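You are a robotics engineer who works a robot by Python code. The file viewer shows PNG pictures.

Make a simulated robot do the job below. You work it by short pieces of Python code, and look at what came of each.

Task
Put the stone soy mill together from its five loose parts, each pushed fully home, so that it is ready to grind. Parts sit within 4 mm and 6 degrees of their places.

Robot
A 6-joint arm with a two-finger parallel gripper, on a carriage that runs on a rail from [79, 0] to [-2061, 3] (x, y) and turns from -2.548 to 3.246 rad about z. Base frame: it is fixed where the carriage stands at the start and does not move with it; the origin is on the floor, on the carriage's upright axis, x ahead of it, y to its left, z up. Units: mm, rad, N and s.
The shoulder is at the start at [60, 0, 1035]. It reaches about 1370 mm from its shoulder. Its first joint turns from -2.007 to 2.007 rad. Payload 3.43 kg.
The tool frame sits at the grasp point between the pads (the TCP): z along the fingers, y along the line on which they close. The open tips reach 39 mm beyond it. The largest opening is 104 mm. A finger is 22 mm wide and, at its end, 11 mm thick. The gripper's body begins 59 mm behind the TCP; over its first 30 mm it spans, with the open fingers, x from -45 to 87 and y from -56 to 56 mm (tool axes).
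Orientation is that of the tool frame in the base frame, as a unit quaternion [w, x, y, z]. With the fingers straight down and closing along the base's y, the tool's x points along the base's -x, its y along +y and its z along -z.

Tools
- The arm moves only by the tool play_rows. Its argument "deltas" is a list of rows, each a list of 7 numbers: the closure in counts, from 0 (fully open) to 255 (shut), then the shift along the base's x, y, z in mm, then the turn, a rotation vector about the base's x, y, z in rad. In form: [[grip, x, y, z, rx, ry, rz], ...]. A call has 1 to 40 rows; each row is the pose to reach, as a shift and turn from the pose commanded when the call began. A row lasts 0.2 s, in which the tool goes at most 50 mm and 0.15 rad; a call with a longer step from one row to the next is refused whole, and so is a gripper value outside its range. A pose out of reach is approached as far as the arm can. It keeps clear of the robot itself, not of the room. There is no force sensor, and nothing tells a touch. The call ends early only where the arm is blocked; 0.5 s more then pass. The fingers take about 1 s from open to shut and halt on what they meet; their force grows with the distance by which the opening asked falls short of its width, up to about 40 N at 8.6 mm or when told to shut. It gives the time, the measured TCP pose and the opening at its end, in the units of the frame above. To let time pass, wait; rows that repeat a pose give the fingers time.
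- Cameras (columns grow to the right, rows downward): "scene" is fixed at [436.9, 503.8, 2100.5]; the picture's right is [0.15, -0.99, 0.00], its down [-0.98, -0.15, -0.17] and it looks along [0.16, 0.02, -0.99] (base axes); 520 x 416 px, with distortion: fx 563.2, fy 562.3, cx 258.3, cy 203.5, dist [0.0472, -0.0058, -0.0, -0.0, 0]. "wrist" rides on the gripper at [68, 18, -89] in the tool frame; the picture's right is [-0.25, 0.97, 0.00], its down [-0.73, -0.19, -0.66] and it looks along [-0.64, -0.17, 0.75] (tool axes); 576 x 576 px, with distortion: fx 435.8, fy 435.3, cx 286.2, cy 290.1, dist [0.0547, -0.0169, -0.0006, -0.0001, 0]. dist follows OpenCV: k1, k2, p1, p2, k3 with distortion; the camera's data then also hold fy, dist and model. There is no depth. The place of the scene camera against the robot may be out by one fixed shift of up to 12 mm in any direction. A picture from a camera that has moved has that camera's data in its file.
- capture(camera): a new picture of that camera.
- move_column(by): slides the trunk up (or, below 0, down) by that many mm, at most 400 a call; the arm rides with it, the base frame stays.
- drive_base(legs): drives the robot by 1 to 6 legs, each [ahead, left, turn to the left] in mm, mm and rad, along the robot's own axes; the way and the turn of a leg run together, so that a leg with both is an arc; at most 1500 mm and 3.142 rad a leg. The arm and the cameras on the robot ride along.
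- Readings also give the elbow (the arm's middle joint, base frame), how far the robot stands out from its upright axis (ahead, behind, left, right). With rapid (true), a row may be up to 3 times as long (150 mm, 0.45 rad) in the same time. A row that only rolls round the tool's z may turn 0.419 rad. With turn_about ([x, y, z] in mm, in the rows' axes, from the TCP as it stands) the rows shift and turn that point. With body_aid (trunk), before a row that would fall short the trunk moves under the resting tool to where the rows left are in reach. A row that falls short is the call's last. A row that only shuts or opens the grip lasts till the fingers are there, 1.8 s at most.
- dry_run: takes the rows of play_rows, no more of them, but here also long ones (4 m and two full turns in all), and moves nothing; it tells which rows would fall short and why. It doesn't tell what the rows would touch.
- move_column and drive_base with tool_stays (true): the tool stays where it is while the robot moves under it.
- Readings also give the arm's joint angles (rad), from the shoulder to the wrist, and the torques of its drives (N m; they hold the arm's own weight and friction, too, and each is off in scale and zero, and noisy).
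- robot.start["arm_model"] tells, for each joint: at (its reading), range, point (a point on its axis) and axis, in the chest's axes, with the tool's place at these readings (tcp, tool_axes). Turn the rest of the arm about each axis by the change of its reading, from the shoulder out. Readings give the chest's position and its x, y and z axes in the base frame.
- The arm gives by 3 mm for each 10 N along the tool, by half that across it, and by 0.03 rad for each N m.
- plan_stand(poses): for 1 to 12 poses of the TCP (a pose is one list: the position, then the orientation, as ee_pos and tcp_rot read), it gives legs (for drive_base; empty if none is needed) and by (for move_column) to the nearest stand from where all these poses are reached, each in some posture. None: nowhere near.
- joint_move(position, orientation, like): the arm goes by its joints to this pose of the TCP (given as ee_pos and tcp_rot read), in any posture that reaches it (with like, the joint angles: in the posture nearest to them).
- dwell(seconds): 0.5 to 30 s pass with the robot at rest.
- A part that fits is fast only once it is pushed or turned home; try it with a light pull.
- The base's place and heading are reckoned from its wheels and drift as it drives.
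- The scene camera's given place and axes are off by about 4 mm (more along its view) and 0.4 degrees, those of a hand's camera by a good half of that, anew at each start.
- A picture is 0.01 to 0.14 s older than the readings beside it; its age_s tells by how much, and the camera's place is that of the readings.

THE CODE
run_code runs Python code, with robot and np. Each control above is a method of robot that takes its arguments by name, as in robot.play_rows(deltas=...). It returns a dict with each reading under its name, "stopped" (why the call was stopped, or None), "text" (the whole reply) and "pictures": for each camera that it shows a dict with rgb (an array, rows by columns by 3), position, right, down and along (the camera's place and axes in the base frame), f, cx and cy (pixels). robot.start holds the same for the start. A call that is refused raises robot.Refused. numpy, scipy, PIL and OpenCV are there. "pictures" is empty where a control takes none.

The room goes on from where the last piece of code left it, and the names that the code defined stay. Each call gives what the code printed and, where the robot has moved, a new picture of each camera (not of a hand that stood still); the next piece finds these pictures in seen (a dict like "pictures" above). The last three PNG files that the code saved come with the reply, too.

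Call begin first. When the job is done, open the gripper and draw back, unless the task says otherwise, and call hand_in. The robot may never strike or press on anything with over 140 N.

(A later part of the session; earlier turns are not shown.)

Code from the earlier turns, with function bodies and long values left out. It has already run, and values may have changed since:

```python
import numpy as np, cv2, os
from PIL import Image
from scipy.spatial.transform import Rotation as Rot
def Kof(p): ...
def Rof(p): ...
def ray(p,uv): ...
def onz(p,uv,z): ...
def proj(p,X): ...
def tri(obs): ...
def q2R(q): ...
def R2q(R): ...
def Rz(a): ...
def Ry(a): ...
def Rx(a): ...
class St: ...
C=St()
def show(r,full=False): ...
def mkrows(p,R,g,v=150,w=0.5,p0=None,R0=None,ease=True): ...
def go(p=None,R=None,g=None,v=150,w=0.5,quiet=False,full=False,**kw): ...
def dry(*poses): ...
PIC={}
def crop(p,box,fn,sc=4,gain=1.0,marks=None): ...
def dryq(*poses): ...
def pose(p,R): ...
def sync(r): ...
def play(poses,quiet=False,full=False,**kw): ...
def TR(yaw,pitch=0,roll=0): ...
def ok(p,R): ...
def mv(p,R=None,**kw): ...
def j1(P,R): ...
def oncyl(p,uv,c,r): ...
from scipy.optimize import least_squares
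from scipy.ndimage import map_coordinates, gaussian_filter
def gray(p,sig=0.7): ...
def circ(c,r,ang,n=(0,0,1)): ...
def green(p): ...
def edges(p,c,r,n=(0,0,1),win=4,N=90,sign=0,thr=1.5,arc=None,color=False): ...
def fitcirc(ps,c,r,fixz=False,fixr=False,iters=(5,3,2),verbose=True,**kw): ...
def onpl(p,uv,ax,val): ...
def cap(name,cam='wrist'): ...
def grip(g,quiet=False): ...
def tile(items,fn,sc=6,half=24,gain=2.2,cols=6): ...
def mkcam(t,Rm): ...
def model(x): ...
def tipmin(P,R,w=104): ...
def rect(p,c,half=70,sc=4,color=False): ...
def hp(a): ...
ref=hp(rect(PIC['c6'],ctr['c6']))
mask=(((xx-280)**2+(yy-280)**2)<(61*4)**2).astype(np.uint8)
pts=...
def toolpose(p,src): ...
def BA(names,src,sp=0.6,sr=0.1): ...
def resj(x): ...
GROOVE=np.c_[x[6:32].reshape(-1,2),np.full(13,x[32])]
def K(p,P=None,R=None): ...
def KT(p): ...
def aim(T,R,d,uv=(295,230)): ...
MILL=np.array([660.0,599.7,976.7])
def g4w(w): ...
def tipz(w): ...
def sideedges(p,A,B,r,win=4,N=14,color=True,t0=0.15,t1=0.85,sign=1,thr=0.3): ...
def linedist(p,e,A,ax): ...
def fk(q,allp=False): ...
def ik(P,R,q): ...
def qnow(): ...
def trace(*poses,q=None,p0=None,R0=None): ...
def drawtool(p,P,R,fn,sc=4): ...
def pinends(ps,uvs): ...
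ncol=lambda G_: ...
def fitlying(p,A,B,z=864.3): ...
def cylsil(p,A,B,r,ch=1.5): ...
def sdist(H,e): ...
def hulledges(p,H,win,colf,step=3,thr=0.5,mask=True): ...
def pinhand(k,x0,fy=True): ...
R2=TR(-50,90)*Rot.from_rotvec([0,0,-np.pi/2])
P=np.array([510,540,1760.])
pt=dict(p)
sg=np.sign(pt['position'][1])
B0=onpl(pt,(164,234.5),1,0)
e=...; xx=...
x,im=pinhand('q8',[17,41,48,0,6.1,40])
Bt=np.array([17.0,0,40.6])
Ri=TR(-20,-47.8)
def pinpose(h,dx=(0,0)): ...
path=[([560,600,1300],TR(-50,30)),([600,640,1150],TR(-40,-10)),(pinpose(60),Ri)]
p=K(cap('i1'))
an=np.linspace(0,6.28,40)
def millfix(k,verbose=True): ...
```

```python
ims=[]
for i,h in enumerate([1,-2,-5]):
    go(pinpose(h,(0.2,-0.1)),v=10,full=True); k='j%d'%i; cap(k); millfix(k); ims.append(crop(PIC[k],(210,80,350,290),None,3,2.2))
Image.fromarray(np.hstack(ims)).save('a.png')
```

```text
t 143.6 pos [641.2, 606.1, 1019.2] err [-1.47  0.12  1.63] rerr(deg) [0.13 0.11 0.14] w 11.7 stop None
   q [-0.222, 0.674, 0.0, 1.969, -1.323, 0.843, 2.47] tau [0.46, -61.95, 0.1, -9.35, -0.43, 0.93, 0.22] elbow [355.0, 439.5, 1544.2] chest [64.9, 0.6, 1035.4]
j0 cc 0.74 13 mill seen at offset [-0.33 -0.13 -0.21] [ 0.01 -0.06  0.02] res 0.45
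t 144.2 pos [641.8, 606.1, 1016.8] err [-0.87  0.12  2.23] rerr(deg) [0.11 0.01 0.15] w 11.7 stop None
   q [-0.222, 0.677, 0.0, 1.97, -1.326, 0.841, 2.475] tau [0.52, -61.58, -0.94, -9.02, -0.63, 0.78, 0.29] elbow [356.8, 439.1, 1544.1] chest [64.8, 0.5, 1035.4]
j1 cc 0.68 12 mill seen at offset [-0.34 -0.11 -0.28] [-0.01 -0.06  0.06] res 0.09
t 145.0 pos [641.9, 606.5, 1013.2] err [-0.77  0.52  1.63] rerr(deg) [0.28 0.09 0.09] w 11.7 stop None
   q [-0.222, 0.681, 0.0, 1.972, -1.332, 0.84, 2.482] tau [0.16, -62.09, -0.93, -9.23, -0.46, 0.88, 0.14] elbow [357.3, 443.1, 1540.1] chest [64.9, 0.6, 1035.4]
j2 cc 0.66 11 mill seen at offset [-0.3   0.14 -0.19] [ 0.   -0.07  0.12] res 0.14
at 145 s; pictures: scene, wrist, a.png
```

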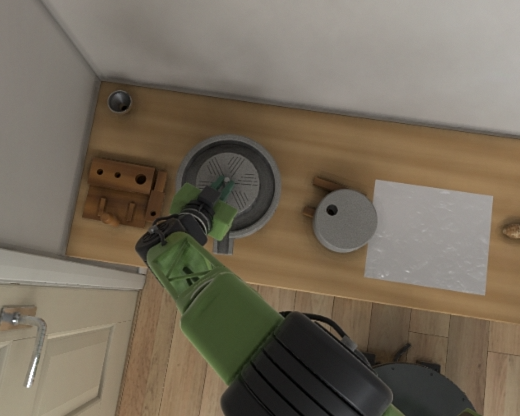

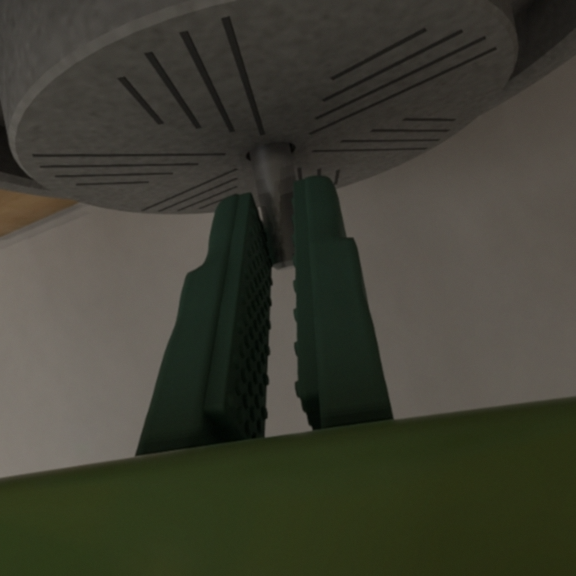

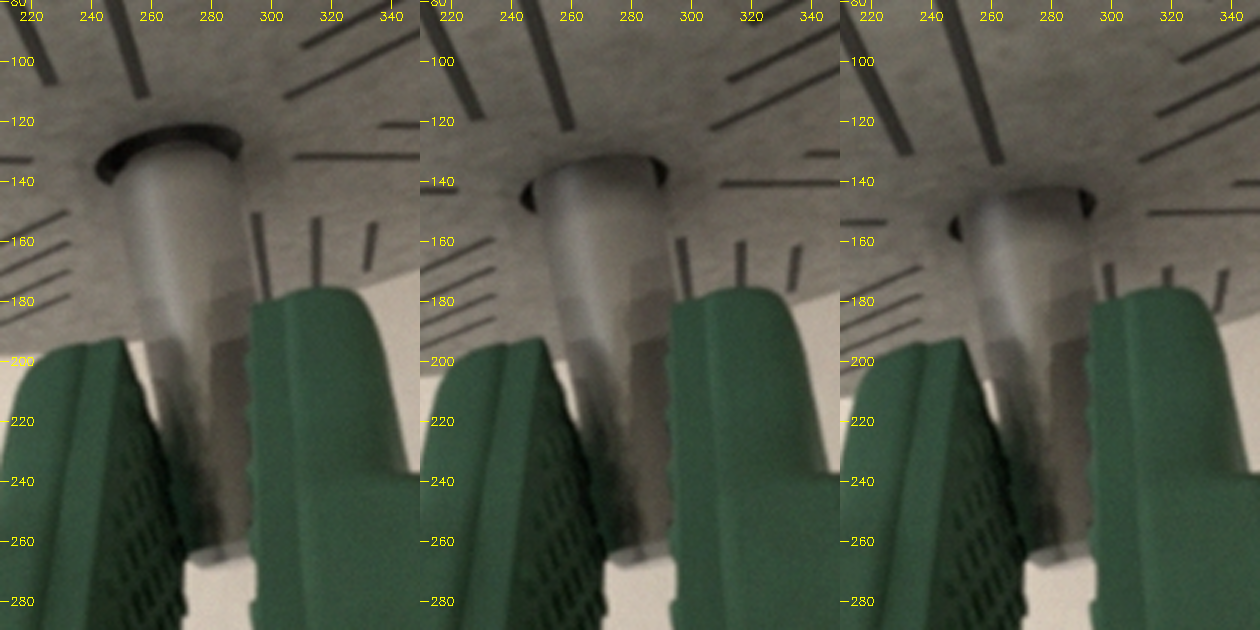

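```python
ims=[]
for i,h in enumerate([-9,-12,-15]):
    go(pinpose(h,(0.1,-0.1)),v=10,full=True); k='j%d'%(i+3); cap(k)
    try: millfix(k)
    except Exception as e: print('nofix')
    ims.append(crop(PIC[k],(210,80,350,290),None,3,2.2))
Image.fromarray(np.hstack(ims)).save('a.png')
```

```text
t 145.9 pos [641.3, 605.6, 1009.6] err [-1.27 -0.38  2.03] rerr(deg) [0.28 0.09 0.09] w 11.7 stop None
   q [-0.222, 0.686, 0.0, 1.974, -1.337, 0.838, 2.491] tau [0.04, -62.49, -0.81, -8.84, -0.48, 1.01, 0.22] elbow [358.8, 447.6, 1540.0] chest [64.9, 0.6, 1035.4]
nofix
t 146.6 pos [642.2, 605.9, 1005.2] err [-0.37 -0.08  0.63] rerr(deg) [ 0.08 -0.14  0.14] w 11.7 stop None
   q [-0.222, 0.689, 0.0, 1.974, -1.342, 0.838, 2.498] tau [0.23, -62.36, -0.75, -9.01, -0.56, 0.65, 0.17] elbow [361.8, 448.2, 1537.3] chest [64.8, 0.5, 1035.4]
j4 cc 0.62 9 mill seen at offset [-0.51  0.1  -0.12] [ 0.05 -0.08  0.14] res 0.19
t 147.3 pos [641.9, 605.6, 1002.3] err [-0.67 -0.38  0.73] rerr(deg) [ 0.08 -0.14  0.14] w 11.7 stop None
   q [-0.222, 0.693, 0.0, 1.976, -1.346, 0.836, 2.503] tau [0.45, -62.67, -0.11, -9.0, -0.6, 0.78, 0.14] elbow [359.9, 447.8, 1537.1] chest [64.8, 0.5, 1035.4]
j5 cc 0.59 7 mill seen at offset [-0.44  0.16 -0.2 ] [ 0.05 -0.09  0.19] res 0.24
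at 147 s; pictures: scene, wrist, a.png
```

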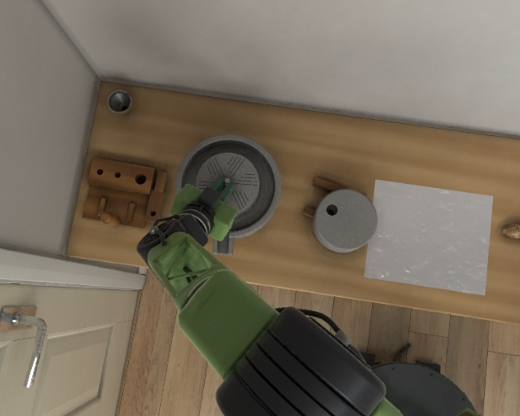

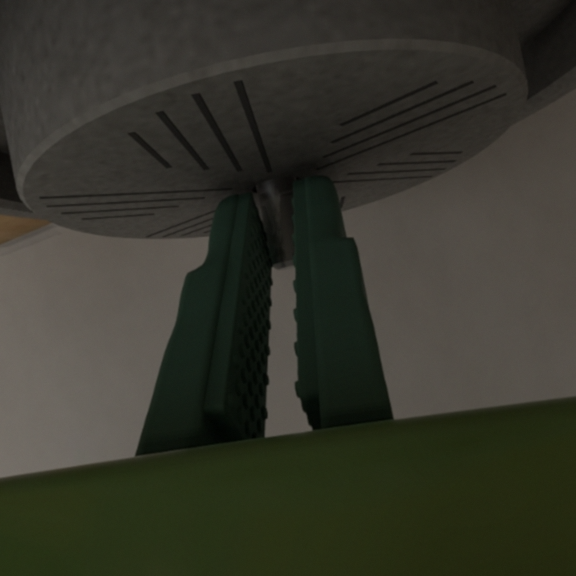

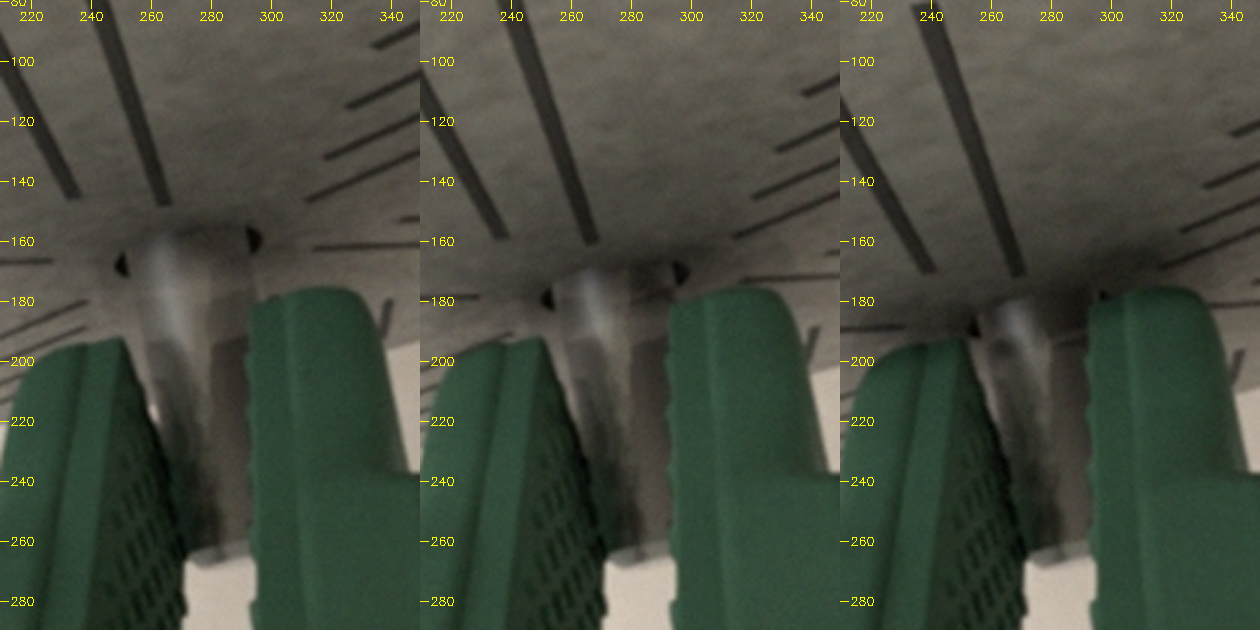

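```python
play([(C.p,C.R,g4w(6)),(C.p,C.R,g4w(12)),(C.p,C.R,g4w(17)),(C.p+[0,0,.5],C.R,g4w(21)),(C.p+[0,0,.5],C.R,g4w(21))]); cap('j6')
go(C.p-Ri.apply([0,0,25]),v=30); go(g=g4w(60),quiet=True); grip(g4w(60),True); p=K(cap('j7')); off=millfix('j7')
def pinmarks(p,hs,off=np.zeros(3)): return proj(p,np.vstack([circ(MILL+off+[0,0,h],6,np.linspace(0,6.28,24)) for h in hs]))
c=proj(p,MILL+[0,0,10]).astype(int)
crop(p,(c[0]-50,c[1]-60,c[0]+50,c[1]+60),'a.png',8,2.2,pinmarks(p,[10,20],off))
```

```text
t 148.9 pos [642.9, 606.9, 1002.9] err [0.33 0.92 0.83] rerr(deg) [0.11 0.01 0.15] w 21.5 stop None
t 150.4 pos [624.7, 613.3, 1020.5] err [-0.46  0.98  1.64] rerr(deg) [ 0.08 -0.14  0.14] w 21.5 stop None
j7 cc 0.69 13 mill seen at offset [-1.03  0.06  0.21] [ 0.01 -0.05  0.04] res 0.1
at 152 s; pictures: scene, wrist, a.png
```

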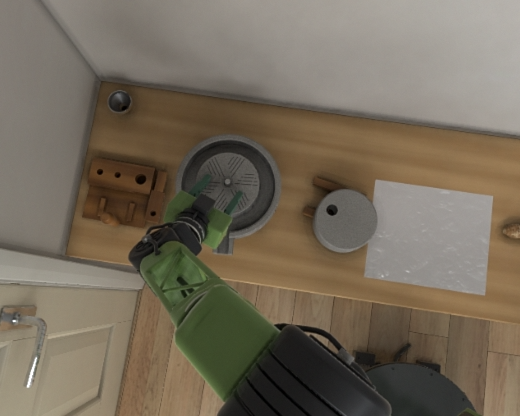

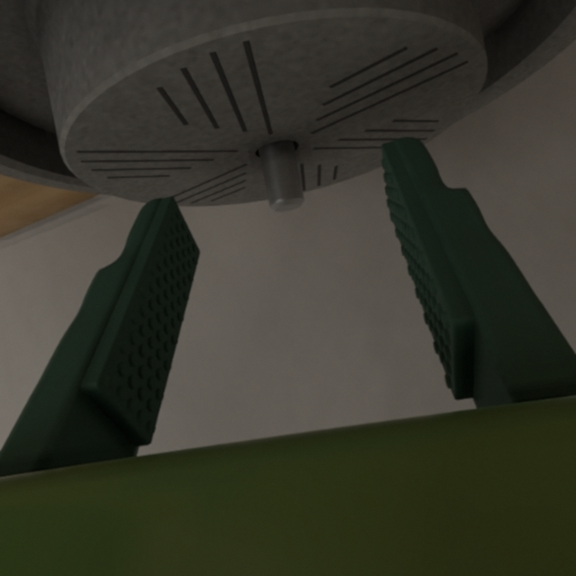

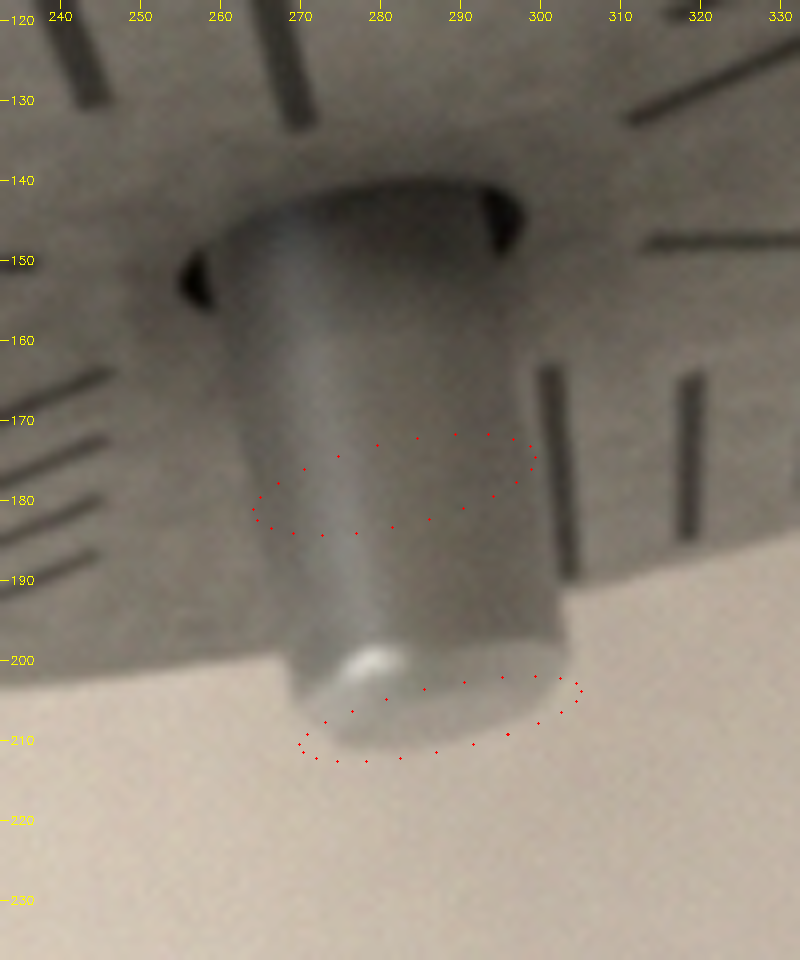

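```python
go(C.p+[0,0,60]); Rv=TR(0,0); mv(MILL+[0,0,90],Rv,g=255); grip(255,True)
for i,dz in enumerate([4,0,-2,-4,-6,-8]):
    go(MILL+[0,0,39.8+dz],v=25 if i==0 else 8,full=True); k='k%d'%i; cap(k); millfix(k)
Image.fromarray(np.hstack([crop(PIC[k],(210,110,350,260),None,3,2.2) for k in ['k0','k2','k5']])).save('a.png')
```

```text
t 152.9 pos [625.9, 612.5, 1079.7] err [0.74 0.18 0.84] rerr(deg) [0.11 0.01 0.15] w 60.6 stop None
t 155.3 pos [659.7, 600.1, 1067.3] err [-0.3  0.4  0.6] rerr(deg) [ 0.11 -0.11 -0.  ] w 0.0 stop None
t 158.6 pos [659.3, 599.1, 1021.7] err [-0.7 -0.6  1.2] rerr(deg) [ 0.11 -0.   -0.11] w 0.0 stop None
   q [0.002, 0.644, 0.0, 1.798, 0.002, 0.695, 0.787] tau [0.82, -61.86, 0.08, -11.6, -0.09, -0.18, 0.2] elbow [426.6, 364.2, 1561.0] chest [64.8, 0.5, 1035.4]
k0 cc 0.93 8 mill seen at offset [-0.15  0.25 -0.79] [-0.09  0.13  0.  ] res 0.11
t 159.5 pos [659.4, 599.0, 1018.1] err [-0.6 -0.7  1.6] rerr(deg) [ 0.11 -0.   -0.11] w 0.0 stop None
   q [0.002, 0.648, 0.0, 1.799, 0.002, 0.689, 0.787] tau [0.55, -59.95, -0.51, -11.02, -0.03, -0.06, 0.07] elbow [424.0, 363.9, 1555.8] chest [64.8, 0.4, 1035.4]
k1 cc 0.97 8 mill seen at offset [-0.04  0.24 -0.74] [-0.01  0.15  0.05] res 0.14
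t 160.2 pos [659.3, 599.0, 1018.1] err [-0.7 -0.7  3.6] rerr(deg) [ 0.11 -0.11 -0.11] w 0.0 stop None
   q [0.002, 0.649, 0.0, 1.799, 0.002, 0.688, 0.787] tau [-0.02, -54.56, -1.04, -8.35, -0.11, -0.07, 0.25] elbow [424.0, 363.9, 1555.8] chest [64.6, 0.3, 1035.5]
k2 cc 0.87 7 mill seen at offset [ 0.53  0.36 -4.11] [-1.38  0.98 -0.28] res 3.09
t 160.7 pos [659.3, 599.0, 1018.1] err [-0.7 -0.7  5.6] rerr(deg) [ 0.11 -0.11 -0.11] w 0.0 stop None
   q [0.002, 0.649, 0.0, 1.799, 0.002, 0.688, 0.787] tau [-0.16, -53.1, -0.94, -7.96, -0.11, -0.01, 0.23] elbow [424.0, 363.9, 1555.8] chest [64.6, 0.2, 1035.5]
Traceback (most recent call last):
  File "code46", line 4, in <module>
    go(MILL+[0,0,39.8+dz],v=25 if i==0 else 8,full=True); k='k%d'%i; cap(k); millfix(k)
                                                                             ~~~~~~~^^^
  File "code42", line 6, in millfix
    H=np.eye(3,dtype=np.float32); cc,H=cv2.findTransformECC(ref*mask,im,H,cv2.MOTION_HOMOGRAPHY,(3,200,1e-7),valid,5)
                                       ~~~~~~~~~~~~~~~~~~~~^^^^^^^^^^^^^^^^^^^^^^^^^^^^^^^^^^^^^^^^^^^^^^^^^^^^^^^^^^
cv2.error: OpenCV(4.12.0) /io/opencv/modules/video/src/ecc.cpp:589: error: (-7:Iterations do not converge) The algorithm stopped before its convergence. The correlation is going to be minimized. Images may be uncorrelated or non-overlapped in function 'findTransformECC'
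at 161 s; pictures: scene, wrist
```

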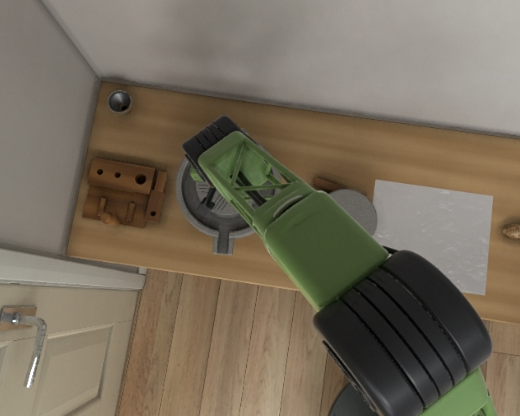

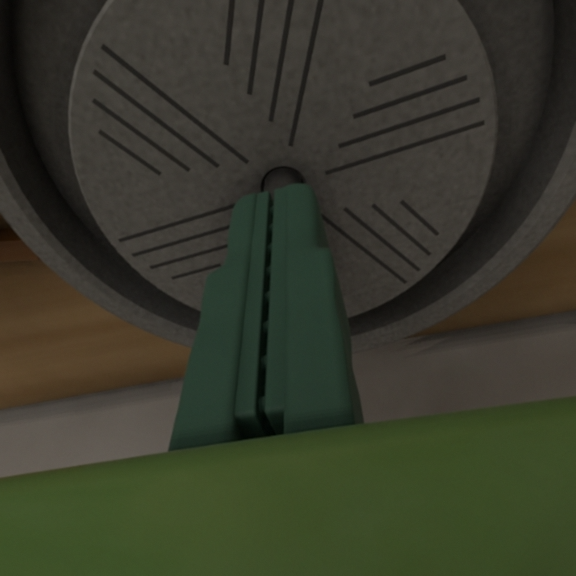

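```python
for i,dz in enumerate([-6,-8,-10]):
    go(MILL+[0,0,39.8+dz],v=8,full=True); k='k%d'%(i+4); cap(k)
go(MILL+[0,0,39.8+25],v=25,full=True)
def shift(a,b,box):
    x0,y0,x1,y1=box; A=hp(PIC[a]['rgb'].astype(np.float32).mean(2))[y0:y1,x0:x1]; B=hp(PIC[b]['rgb'].astype(np.float32).mean(2))[y0:y1,x0:x1]
    return np.array(cv2.phaseCorrelate(A,B,cv2.createHanningWindow(A.shape[::-1],cv2.CV_32F))[0])
for k in ['k0','k1','k2','k3','k4','k5','k6']: print(k,shift('k1',k,(90,30,250,180)),shift('k1',k,(330,40,490,190)))
```

```text
t 161.2 pos [659.3, 599.0, 1018.1] err [-0.7 -0.7  7.6] rerr(deg) [ 0.11 -0.11 -0.11] w 0.0 stop None
   q [0.002, 0.649, 0.0, 1.799, 0.0, 0.688, 0.789] tau [0.45, -50.69, -0.3, -6.57, -0.11, -0.01, 0.04] elbow [424.0, 363.9, 1555.8] chest [64.5, 0.1, 1035.6]
t 161.9 pos [659.3, 599.0, 1018.0] err [-0.7 -0.7  9.5] rerr(deg) [ 0.23 -0.23 -0.11] w 0.0 stop None
   q [0.002, 0.649, 0.0, 1.799, 0.0, 0.686, 0.789] tau [0.22, -42.51, -0.78, -4.34, -0.13, -0.15, 0.2] elbow [424.0, 363.9, 1555.8] chest [64.2, 1.0, 1034.7]
t 162.4 pos [659.3, 599.0, 1018.0] err [-0.7 -0.7 11.5] rerr(deg) [ 0.23 -0.23 -0.11] w 0.0 stop None
   q [0.002, 0.649, 0.0, 1.799, 0.0, 0.686, 0.789] tau [0.49, -40.59, -1.32, -3.17, -0.09, -0.11, 0.09] elbow [424.0, 363.9, 1555.8] chest [64.1, 1.0, 1034.7]
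t 164.3 pos [658.6, 600.6, 1043.5] err [-1.4  0.9  2. ] rerr(deg) [ 0.11 -0.   -0.11] w 0.0 stop None
   q [0.002, 0.623, 0.0, 1.784, 0.002, 0.731, 0.789] tau [0.5, -60.55, -0.21, -12.57, -0.18, 0.04, 0.26] elbow [419.1, 357.3, 1567.3] chest [64.6, 1.5, 1034.6]
k0 [ 2.99 -5.32] [-2.89 -5.23]
k1 [ 0. -0.] [-0. -0.]
k2 [0.03 0.1 ] [0.15 0.14]
k3 [-0.03  0.08] [0.16 0.03]
k4 [-0.16  0.07] [ 0.1  -0.01]
k5 [-0.21  0.11] [ 0.05 -0.1 ]
k6 [-0.23  0.18] [ 0.05 -0.05]
at 164 s; pictures: scene, wrist
```

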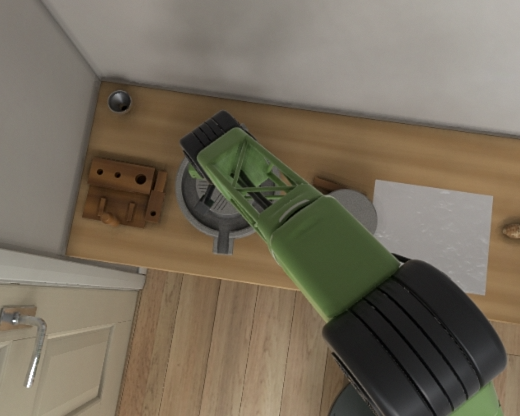

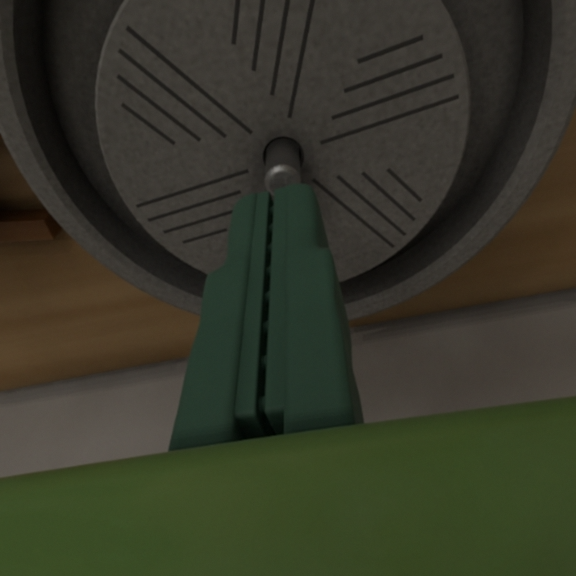

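```python
grip(g4w(26),True); go(MILL+[0,0,29],v=30,full=True)
play([(C.p,C.R,g4w(18)),(C.p,C.R,g4w(13)),(C.p,C.R,g4w(10))]+[(C.p,C.R,g4w(10))]*3,full=True); cap('l0')
go(C.p+[0,0,2],v=8,full=True); cap('l1'); go(C.p+[0,0,2],v=8,full=True); cap('l2')
for k in ['l1','l2']: print(k,shift('l0',k,(90,30,250,180)),shift('l0',k,(330,40,490,190)))
Image.fromarray(np.hstack([crop(PIC[k],(220,150,340,290),None,4,2.4) for k in ['l0','l1','l2']])).save('a.png')
```

```text
t 167.5 pos [658.8, 600.3, 1006.5] err [-1.2  0.6  0.8] rerr(deg) [ 0.11 -0.   -0.11] w 26.7 stop None
   q [0.002, 0.661, 0.0, 1.806, 0.002, 0.672, 0.789] tau [0.98, -62.92, -0.12, -11.33, -0.08, -0.07, 0.07] elbow [431.9, 367.1, 1554.3] chest [64.9, -0.4, 1034.9]
t 169.0 pos [658.7, 600.2, 1006.4] err [-1.3  0.5  0.7] rerr(deg) [ 0.11 -0.   -0.11] w 12.4 stop None
   q [0.002, 0.661, 0.0, 1.806, 0.002, 0.672, 0.787] tau [0.04, -63.16, -0.19, -11.4, 0.05, -0.04, 0.15] elbow [431.9, 367.1, 1554.3] chest [64.9, -0.3, 1034.9]
t 169.7 pos [659.4, 599.6, 1008.4] err [-0.6 -0.1  0.7] rerr(deg) [ 0.11 -0.   -0.11] w 12.4 stop None
   q [0.002, 0.658, 0.0, 1.805, 0.002, 0.675, 0.789] tau [0.11, -63.02, -0.79, -10.92, 0.06, -0.03, 0.21] elbow [427.5, 369.4, 1552.7] chest [64.9, -0.4, 1034.9]
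t 170.4 pos [659.7, 600.2, 1011.1] err [-0.3  0.5  1.4] rerr(deg) [ 0.11 -0.   -0.11] w 12.4 stop None
   q [0.002, 0.656, 0.0, 1.805, 0.002, 0.677, 0.789] tau [0.8, -61.89, -1.09, -11.84, 0.03, 0.03, 0.06] elbow [426.6, 366.5, 1554.0] chest [64.9, -0.4, 1034.9]
l1 [ 0.57 -2.56] [-1.28 -2.27]
l2 [ 1.8  -5.11] [-2.91 -5.3 ]
at 170 s; pictures: scene, wrist, a.png
```

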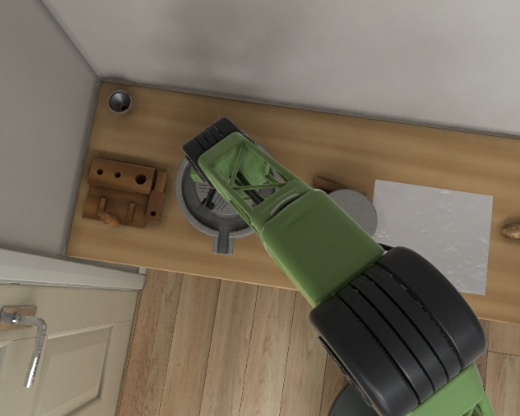

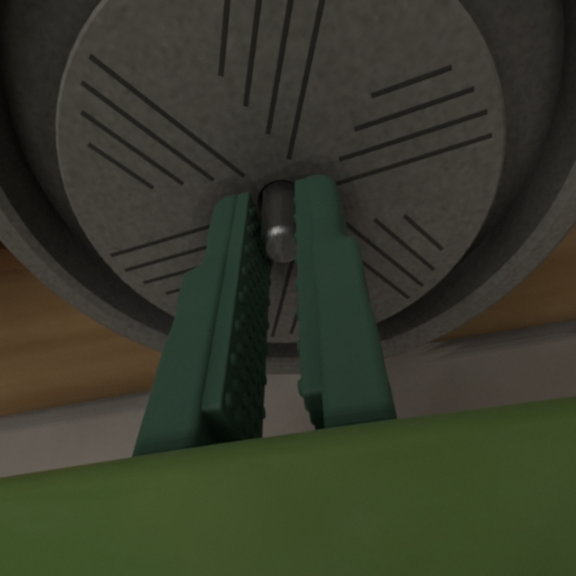

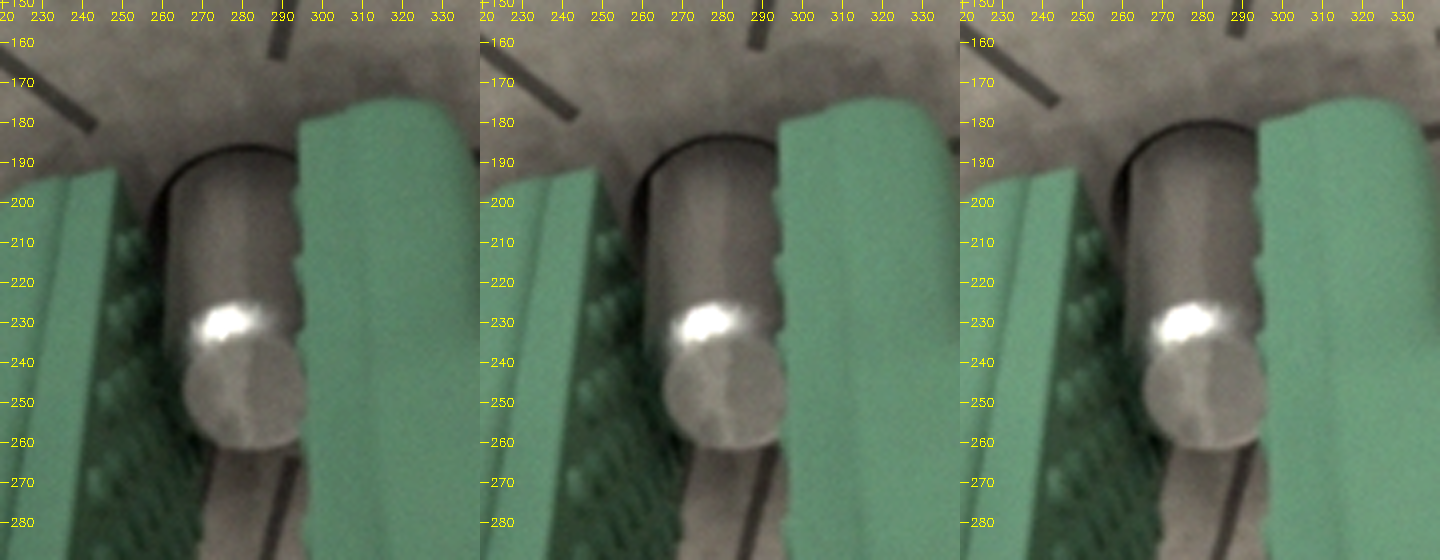

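```python
go(MILL+[0,0,27],v=8,full=True); grip(g4w(30),True); go(MILL+[0,0,80],v=60)
T=[]
for k in ['c5','c6','c7','c0','m1','c2']:
    p=K(k); off=millfix(k); c=proj(p,MILL+off).astype(int)
    a=p['rgb'].astype(float).mean(2); a=gaussian_filter(a,0.8); a=np.clip((a/25)**0.6*255,0,255); a=np.dstack([a]*3).astype(np.uint8)
    T.append(crop(a,(c[0]-25,c[1]-25,c[0]+25,c[1]+25),None,10,1,proj(p,np.vstack([circ(MILL+off-[0,0,h],6.4,np.linspace(0,6.28,24)) for h in (20,)]))))
Image.fromarray(np.vstack([np.hstack(T[:3]),np.hstack(T[3:])])).save('a.png')
```

```text
t 171.9 pos [659.8, 599.5, 1006.7] err [-0.2 -0.2  3. ] rerr(deg) [ 0.11  0.11 -0.11] w 12.4 stop None
   q [0.002, 0.661, 0.0, 1.805, 0.002, 0.672, 0.787] tau [0.68, -60.32, -0.26, -11.02, -0.12, -0.29, 0.22] elbow [428.6, 369.3, 1551.6] chest [64.8, -0.4, 1034.9]
t 174.7 pos [660.0, 598.9, 1057.3] err [ 0.  -0.8  0.6] rerr(deg) [ 0.11 -0.   -0.11] w 30.5 stop None
c5 cc 0.99 13 mill seen at offset [-0.04  0.09 -0.03] [0.03 0.3  0.12] res 0.25
c6 cc 1.00 13 mill seen at offset [-0.25  0.51  0.05] [0.11 0.13 0.14] res 0.16
c7 cc 0.97 13 mill seen at offset [ 0.74 -0.42  0.31] [-0.07 -0.06 -0.05] res 0.16
c0 cc 0.97 13 mill seen at offset [ 0.82 -0.04  0.71] [ 0.08 -0.05 -0.01] res 0.11
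m1 cc 0.98 13 mill seen at offset [-0.04  0.49  1.31] [-0.    0.06 -0.04] res 0.08
c2 cc 0.97 13 mill seen at offset [0.05 0.2  0.44] [-0.    0.03 -0.13] res 0.16
at 175 s; pictures: scene, wrist, a.png
```

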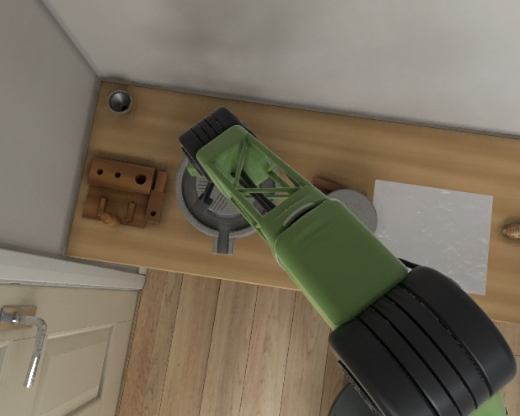

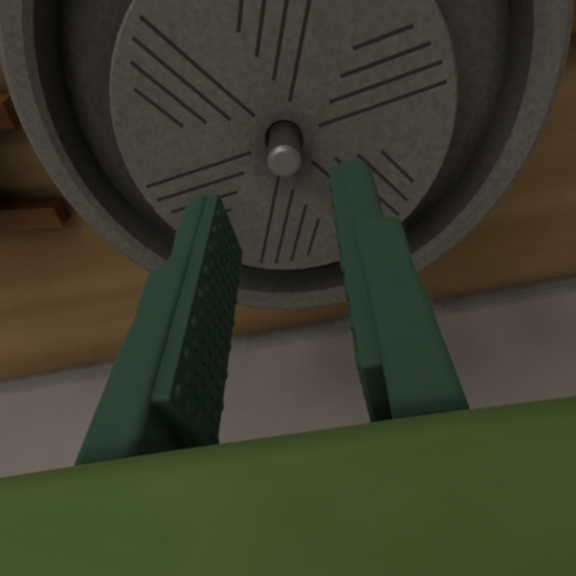

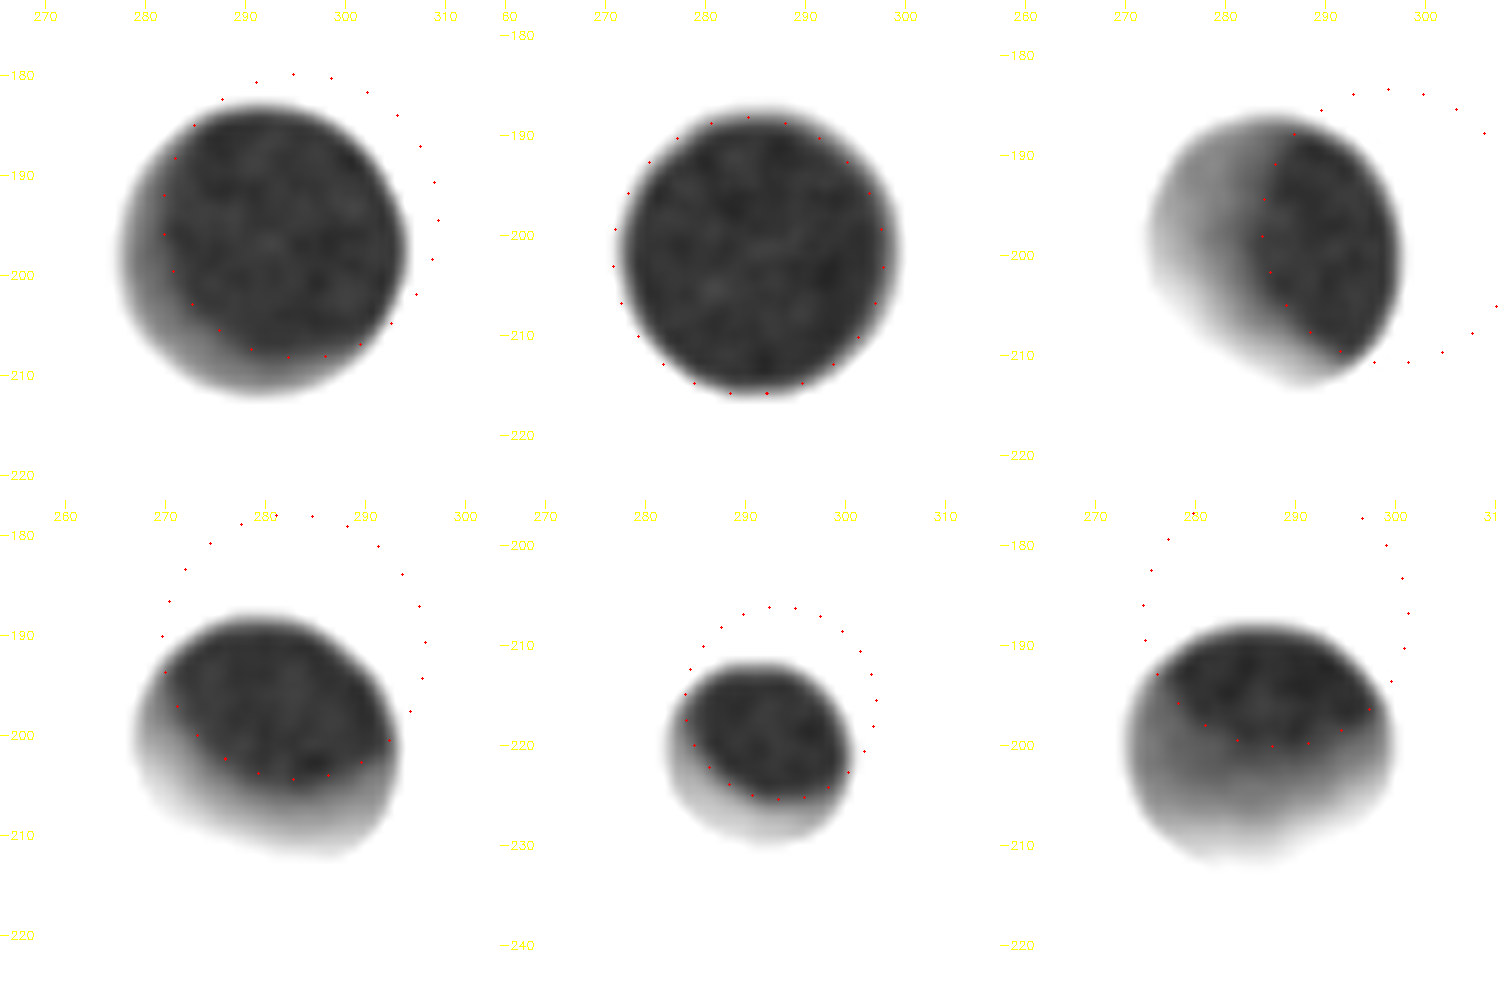

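```python
Vt=np.array([-10.6,0,22.]); sa,ca=np.sin(np.radians(40)),np.cos(np.radians(40))
dA=np.array([sa,0,ca]); Wt=Vt-5*np.array([-ca,0,sa])
RA_=TR(-20,-40); PA_=MILL+[0,0,15.0]-RA_.apply(Wt)
RL=TR(-44,50); uL=RL.apply(dA); print(uL)
cL=MILL+Rz(46).apply([-28,0,0])+[0,0,6.1]        # centre of the lying pin
PL_=cL-15*uL-RL.apply(Wt)                        # W is 5 mm from the held end
RG=TR(136,42); Vg=cL+13*uL; Vg[2]=MILL[2]+1.0; PG=Vg-RG.apply(Vt)
Ri2=TR(110,-48); Pi2=MILL-Ri2.apply(Bt)
path=[(PA_+[0,0,50],RA_),(PA_,RA_),(PA_+[0,0,60],RA_),(PL_+[0,0,60],TR(-35,5)),(PL_+[0,0,40],RL),(PL_,RL),(PL_+[0,0,70],RL),(cL+[0,0,100],TR(46,10)),(PG+[0,0,60],RG),(PG,RG),(PG+[0,0,70],RG),(Pi2+[0,0,70],TR(120,0)),(Pi2+[0,0,50],Ri2),(Pi2-[0,0,15],Ri2)]
trace(*path); dry(*path)
```

```text
[-0.72  0.69 -0.  ]
end [-0.19  0.62  1.93 -1.12  0.77  2.24] min|j5| 0.61 j1 range -0.19 -0.01  
end [-0.19  0.68  1.95 -1.2   0.73  2.35] min|j5| 0.73 j1 range -0.19 -0.19  
end [-0.19  0.61  1.92 -1.1   0.78  2.22] min|j5| 0.75 j1 range -0.19 -0.19  
end [0.06 0.58 1.82 0.12 0.76 1.25] min|j5| 0.66 j1 range -0.18 0.06  
end [0.25 0.71 1.83 0.95 1.14 0.65] min|j5| 0.76 j1 range 0.07 0.25  
end [0.25 0.75 1.85 0.98 1.11 0.59] min|j5| 1.11 j1 range 0.25 0.25  
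end [0.25 0.67 1.82 0.94 1.17 0.69] min|j5| 1.12 j1 range 0.25 0.25  
end [ 0.    0.6   1.73 -0.    0.99 -0.01] min|j5| 0.99 j1 range 0.0 0.24  
end [-0.21  0.65  1.83 -0.86  1.04 -0.77] min|j5| 1.00 j1 range -0.21 -0.0  
end [-0.21  0.72  1.86 -0.91  0.98 -0.68] min|j5| 0.98 j1 range -0.21 -0.21  
end [-0.21  0.64  1.83 -0.86  1.05 -0.78] min|j5| 0.99 j1 range -0.21 -0.21  
end [ 0.02  0.58  1.77 -0.    0.8  -1.33] min|j5| 0.80 j1 range -0.2 0.02  
end [ 0.22  0.62  1.95  1.26  0.87 -2.37] min|j5| 0.71 j1 range 0.03 0.22  
end [ 0.22  0.7   1.98  1.35  0.84 -2.51] min|j5| 0.84 j1 range 0.22 0.22  
every row is in reach
at 175 s; pictures: scene, wrist
```

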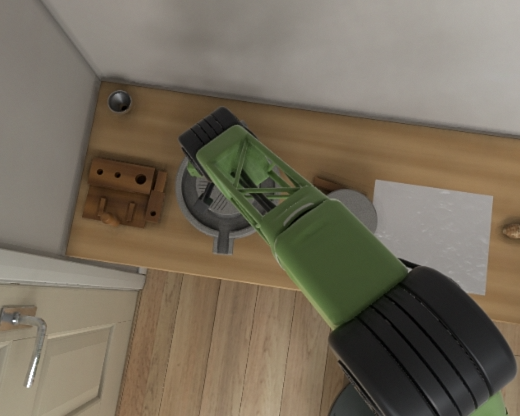

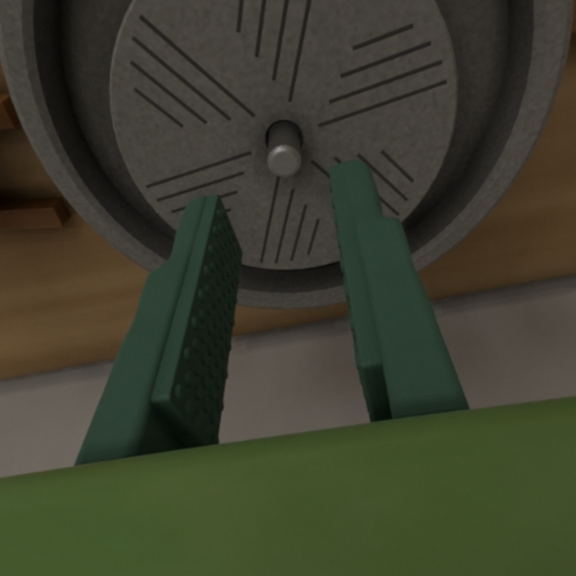

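```python
mv(PA_+[0,0,50],RA_,g=g4w(22)); go(PA_+[0,0,10],v=40); go(PA_+[0,0,1.5],v=12); cap('f0')
try: millfix('f0')
except Exception: print('nofix')
play([(PA_+[0,0,1.0],RA_,g4w(17)),(PA_+[0,0,.5],RA_,g4w(14)),(PA_,RA_,g4w(11)),(PA_,RA_,g4w(8))]+[(PA_,RA_,255)]*3,full=True); cap('f1')
go(PA_+[0,0,25],v=20,full=True); go(PA_+[0,0,60],v=60); cap('f2')
Image.fromarray(np.hstack([crop(PIC[k],(200,110,360,310),None,3,2.0) for k in ['f0','f1','f2']])).save('a.png')
```

```text
t 176.9 pos [642.7, 605.8, 1054.5] err [-1.08  0.2   2.76] rerr(deg) [ 0.37 -0.21  0.04] w 22.4 stop None
t 178.3 pos [643.2, 606.4, 1013.2] err [-0.58  0.8   1.46] rerr(deg) [ 0.22 -0.18  0.11] w 22.4 stop None
t 179.6 pos [642.2, 604.8, 1004.7] err [-1.58 -0.8   1.46] rerr(deg) [ 0.33 -0.2   0.15] w 22.4 stop None
f0 cc 0.56 8 mill seen at offset [-0.51 -0.19 -0.37] [-0.12  0.09  0.09] res 0.2
t 181.5 pos [644.0, 605.1, 1002.3] err [ 0.22 -0.5   0.56] rerr(deg) [ 0.39 -0.1   0.04] w 11.6 stop None
   q [-0.192, 0.672, 0.0, 1.958, -1.208, 0.73, 2.361] tau [0.15, -62.19, -0.39, -9.29, -0.4, 0.63, 0.21] elbow [365.4, 429.9, 1545.3] chest [64.9, -0.3, 1034.9]
t 183.4 pos [642.8, 605.2, 1027.7] err [-0.98 -0.4   0.96] rerr(deg) [ 0.39 -0.1   0.04] w 11.6 stop None
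   q [-0.192, 0.642, 0.0, 1.946, -1.166, 0.745, 2.304] tau [-0.34, -60.33, -0.57, -10.19, -0.51, 0.57, 0.08] elbow [355.8, 416.7, 1562.1] chest [64.9, -0.4, 1034.9]
t 184.6 pos [642.6, 605.0, 1064.3] err [-1.18 -0.6   2.56] rerr(deg) [ 0.39 -0.1   0.04] w 11.6 stop None
at 185 s; pictures: scene, wrist, a.png
```

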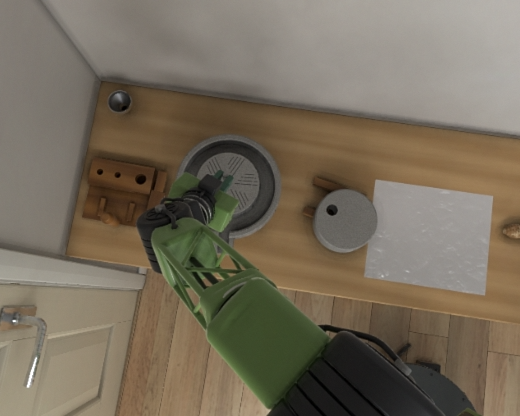

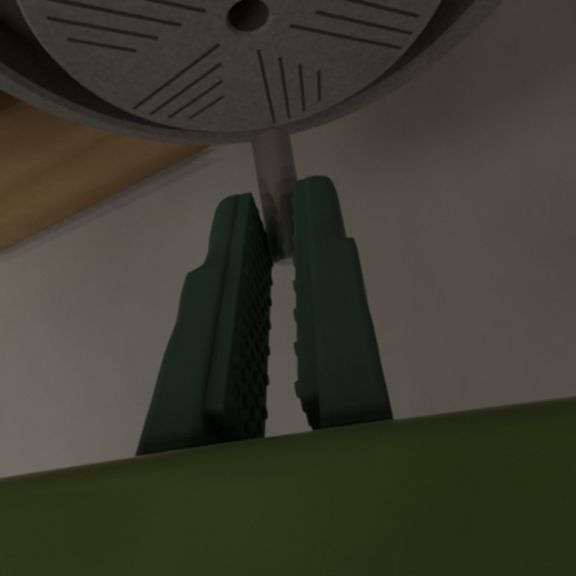

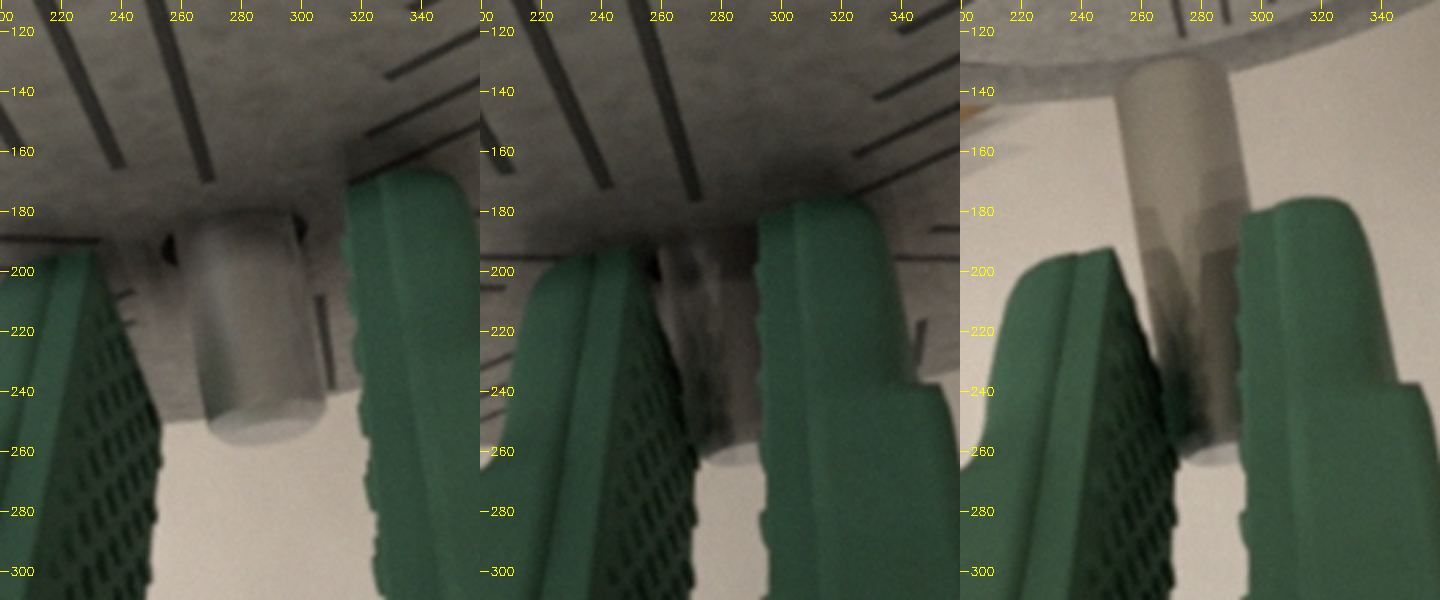

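```python
mv(PL_+[0,0,60],TR(-35,5)); mv(PL_+[0,0,40],RL); go(PL_+[0,0,6],v=40); cap('f3'); off=millfix('f3')
go(PL_+[0,0,off[2]],v=8,full=True); cap('f4'); millfix('f4')
P_=C.p.copy()
play([(P_,RL,g4w(4)),(P_,RL,g4w(9)),(P_,RL,g4w(12.5))]+[(P_+[0,0,.3],RL,g4w(15))]*4+[(P_+[0,0,.8],RL,g4w(19))]*4); cap('f5')
go(P_+[0,0,25],v=20); cap('f6'); robot.dwell(seconds=1.0); cap('f7')
Image.fromarray(np.hstack([crop(PIC[k],(200,110,360,310),None,2,2.2) for k in ['f3','f4','f5','f6','f7']])).save('a.png')
```

```text
t 187.1 pos [656.7, 563.7, 1061.6] err [-1.86  1.54  1.54] rerr(deg) [ 0.08 -0.1   0.05] w 11.6 stop None
t 189.7 pos [658.3, 562.1, 1040.9] err [-0.26 -0.06  0.84] rerr(deg) [ 0.13  0.04 -0.27] w 11.6 stop None
t 191.3 pos [658.4, 562.3, 1006.6] err [-0.16  0.14  0.54] rerr(deg) [ 0.08 -0.22 -0.41] w 11.6 stop None
f3 cc 0.90 9 mill seen at offset [-0.59 -0.02 -1.15] [0.29 0.32 0.36] res 0.48
t 192.5 pos [657.9, 563.2, 1000.4] err [-0.66  1.04  1.48] rerr(deg) [ 0.11 -0.01 -0.23] w 11.6 stop None
   q [0.246, 0.749, 0.0, 1.85, 0.983, 1.103, 0.592] tau [0.35, -64.76, -0.03, -9.21, 0.28, 0.56, 0.26] elbow [539.5, 303.4, 1510.3] chest [64.9, -0.4, 1034.9]
f4 cc 0.89 9 mill seen at offset [ 0.13 -0.21 -1.64] [-0.04  0.2   0.33] res 0.57
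t 195.3 pos [658.4, 560.9, 1002.4] err [-0.16 -1.26  2.68] rerr(deg) [0.14 0.09 0.03] w 19.1 stop None
t 197.2 pos [658.2, 561.7, 1023.9] err [-0.36 -0.46 -0.02] rerr(deg) [0.   0.03 0.05] w 19.1 stop None
at 198 s; pictures: scene, wrist, a.png
```

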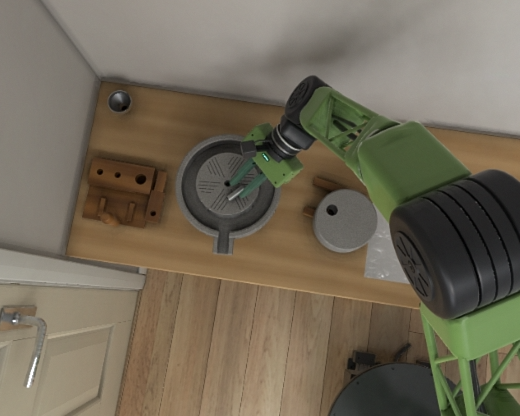

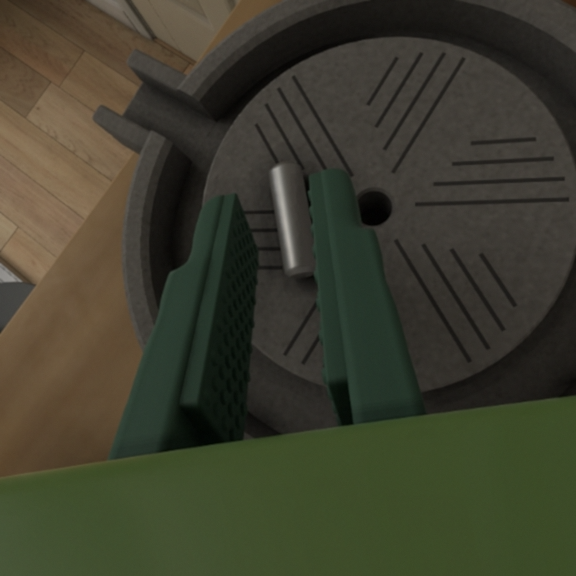

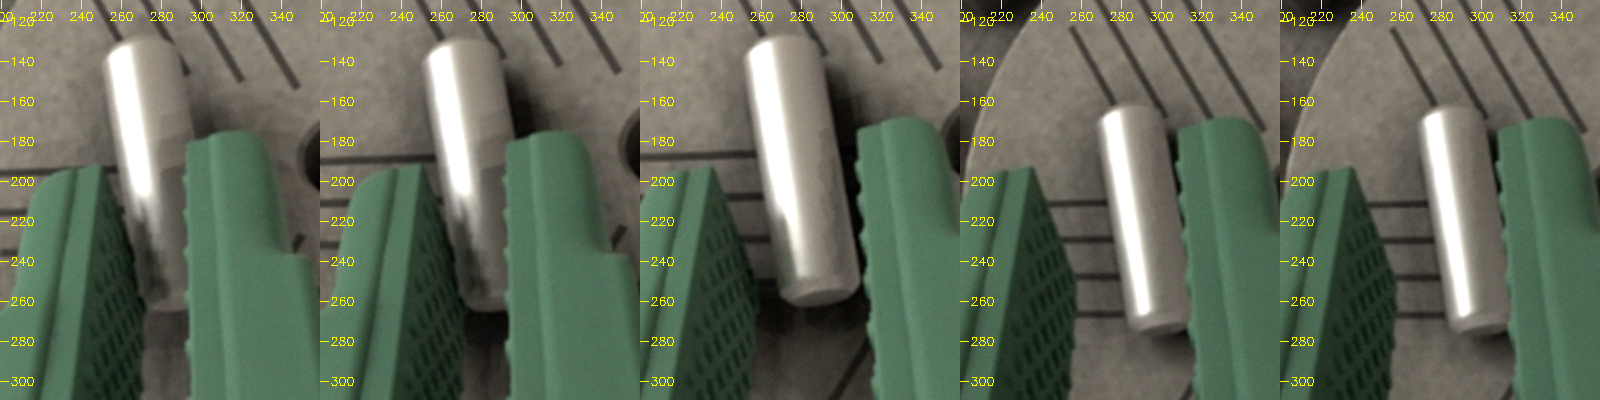

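```python
go(PL_+[0,0,70],g=g4w(26)); mv(cL+[0,0,100],TR(46,10)); cap('f8'); mv(PG+[0,0,60],RG); go(PG+[0,0,25],v=50); p=K(cap('f9')); off=millfix('f9')
an=np.linspace(0,6.28,30)
crop(p,(200,120,380,300),'a.png',5,2.0,proj(p,np.vstack([circ(cL+off+t*uL,r_,an,uL) for t,r_ in((-18.5,6),(18.5,6),(-20,4.3),(20,4.3))])))
```

```text
t 199.1 pos [660.1, 562.0, 1072.0] err [ 1.54 -0.16  1.94] rerr(deg) [ 0.06  0.01 -0.09] w 26.8 stop None
t 203.1 pos [640.8, 580.2, 1083.5] err [0.25 0.64 0.7 ] rerr(deg) [0.34 0.12 0.05] w 26.8 stop None
t 207.1 pos [625.8, 595.0, 1063.2] err [-0.48  1.66  2.06] rerr(deg) [-0.05  0.14 -0.34] w 26.8 stop None
t 208.5 pos [625.4, 594.0, 1027.7] err [-0.88  0.66  1.56] rerr(deg) [-0.02  0.01 -0.18] w 26.8 stop None
f9 cc 0.74 7 mill seen at offset [-0.78 -0.19  0.42] [-0.    0.13  0.16] res 0.21
at 208 s; pictures: scene, wrist, a.png
```

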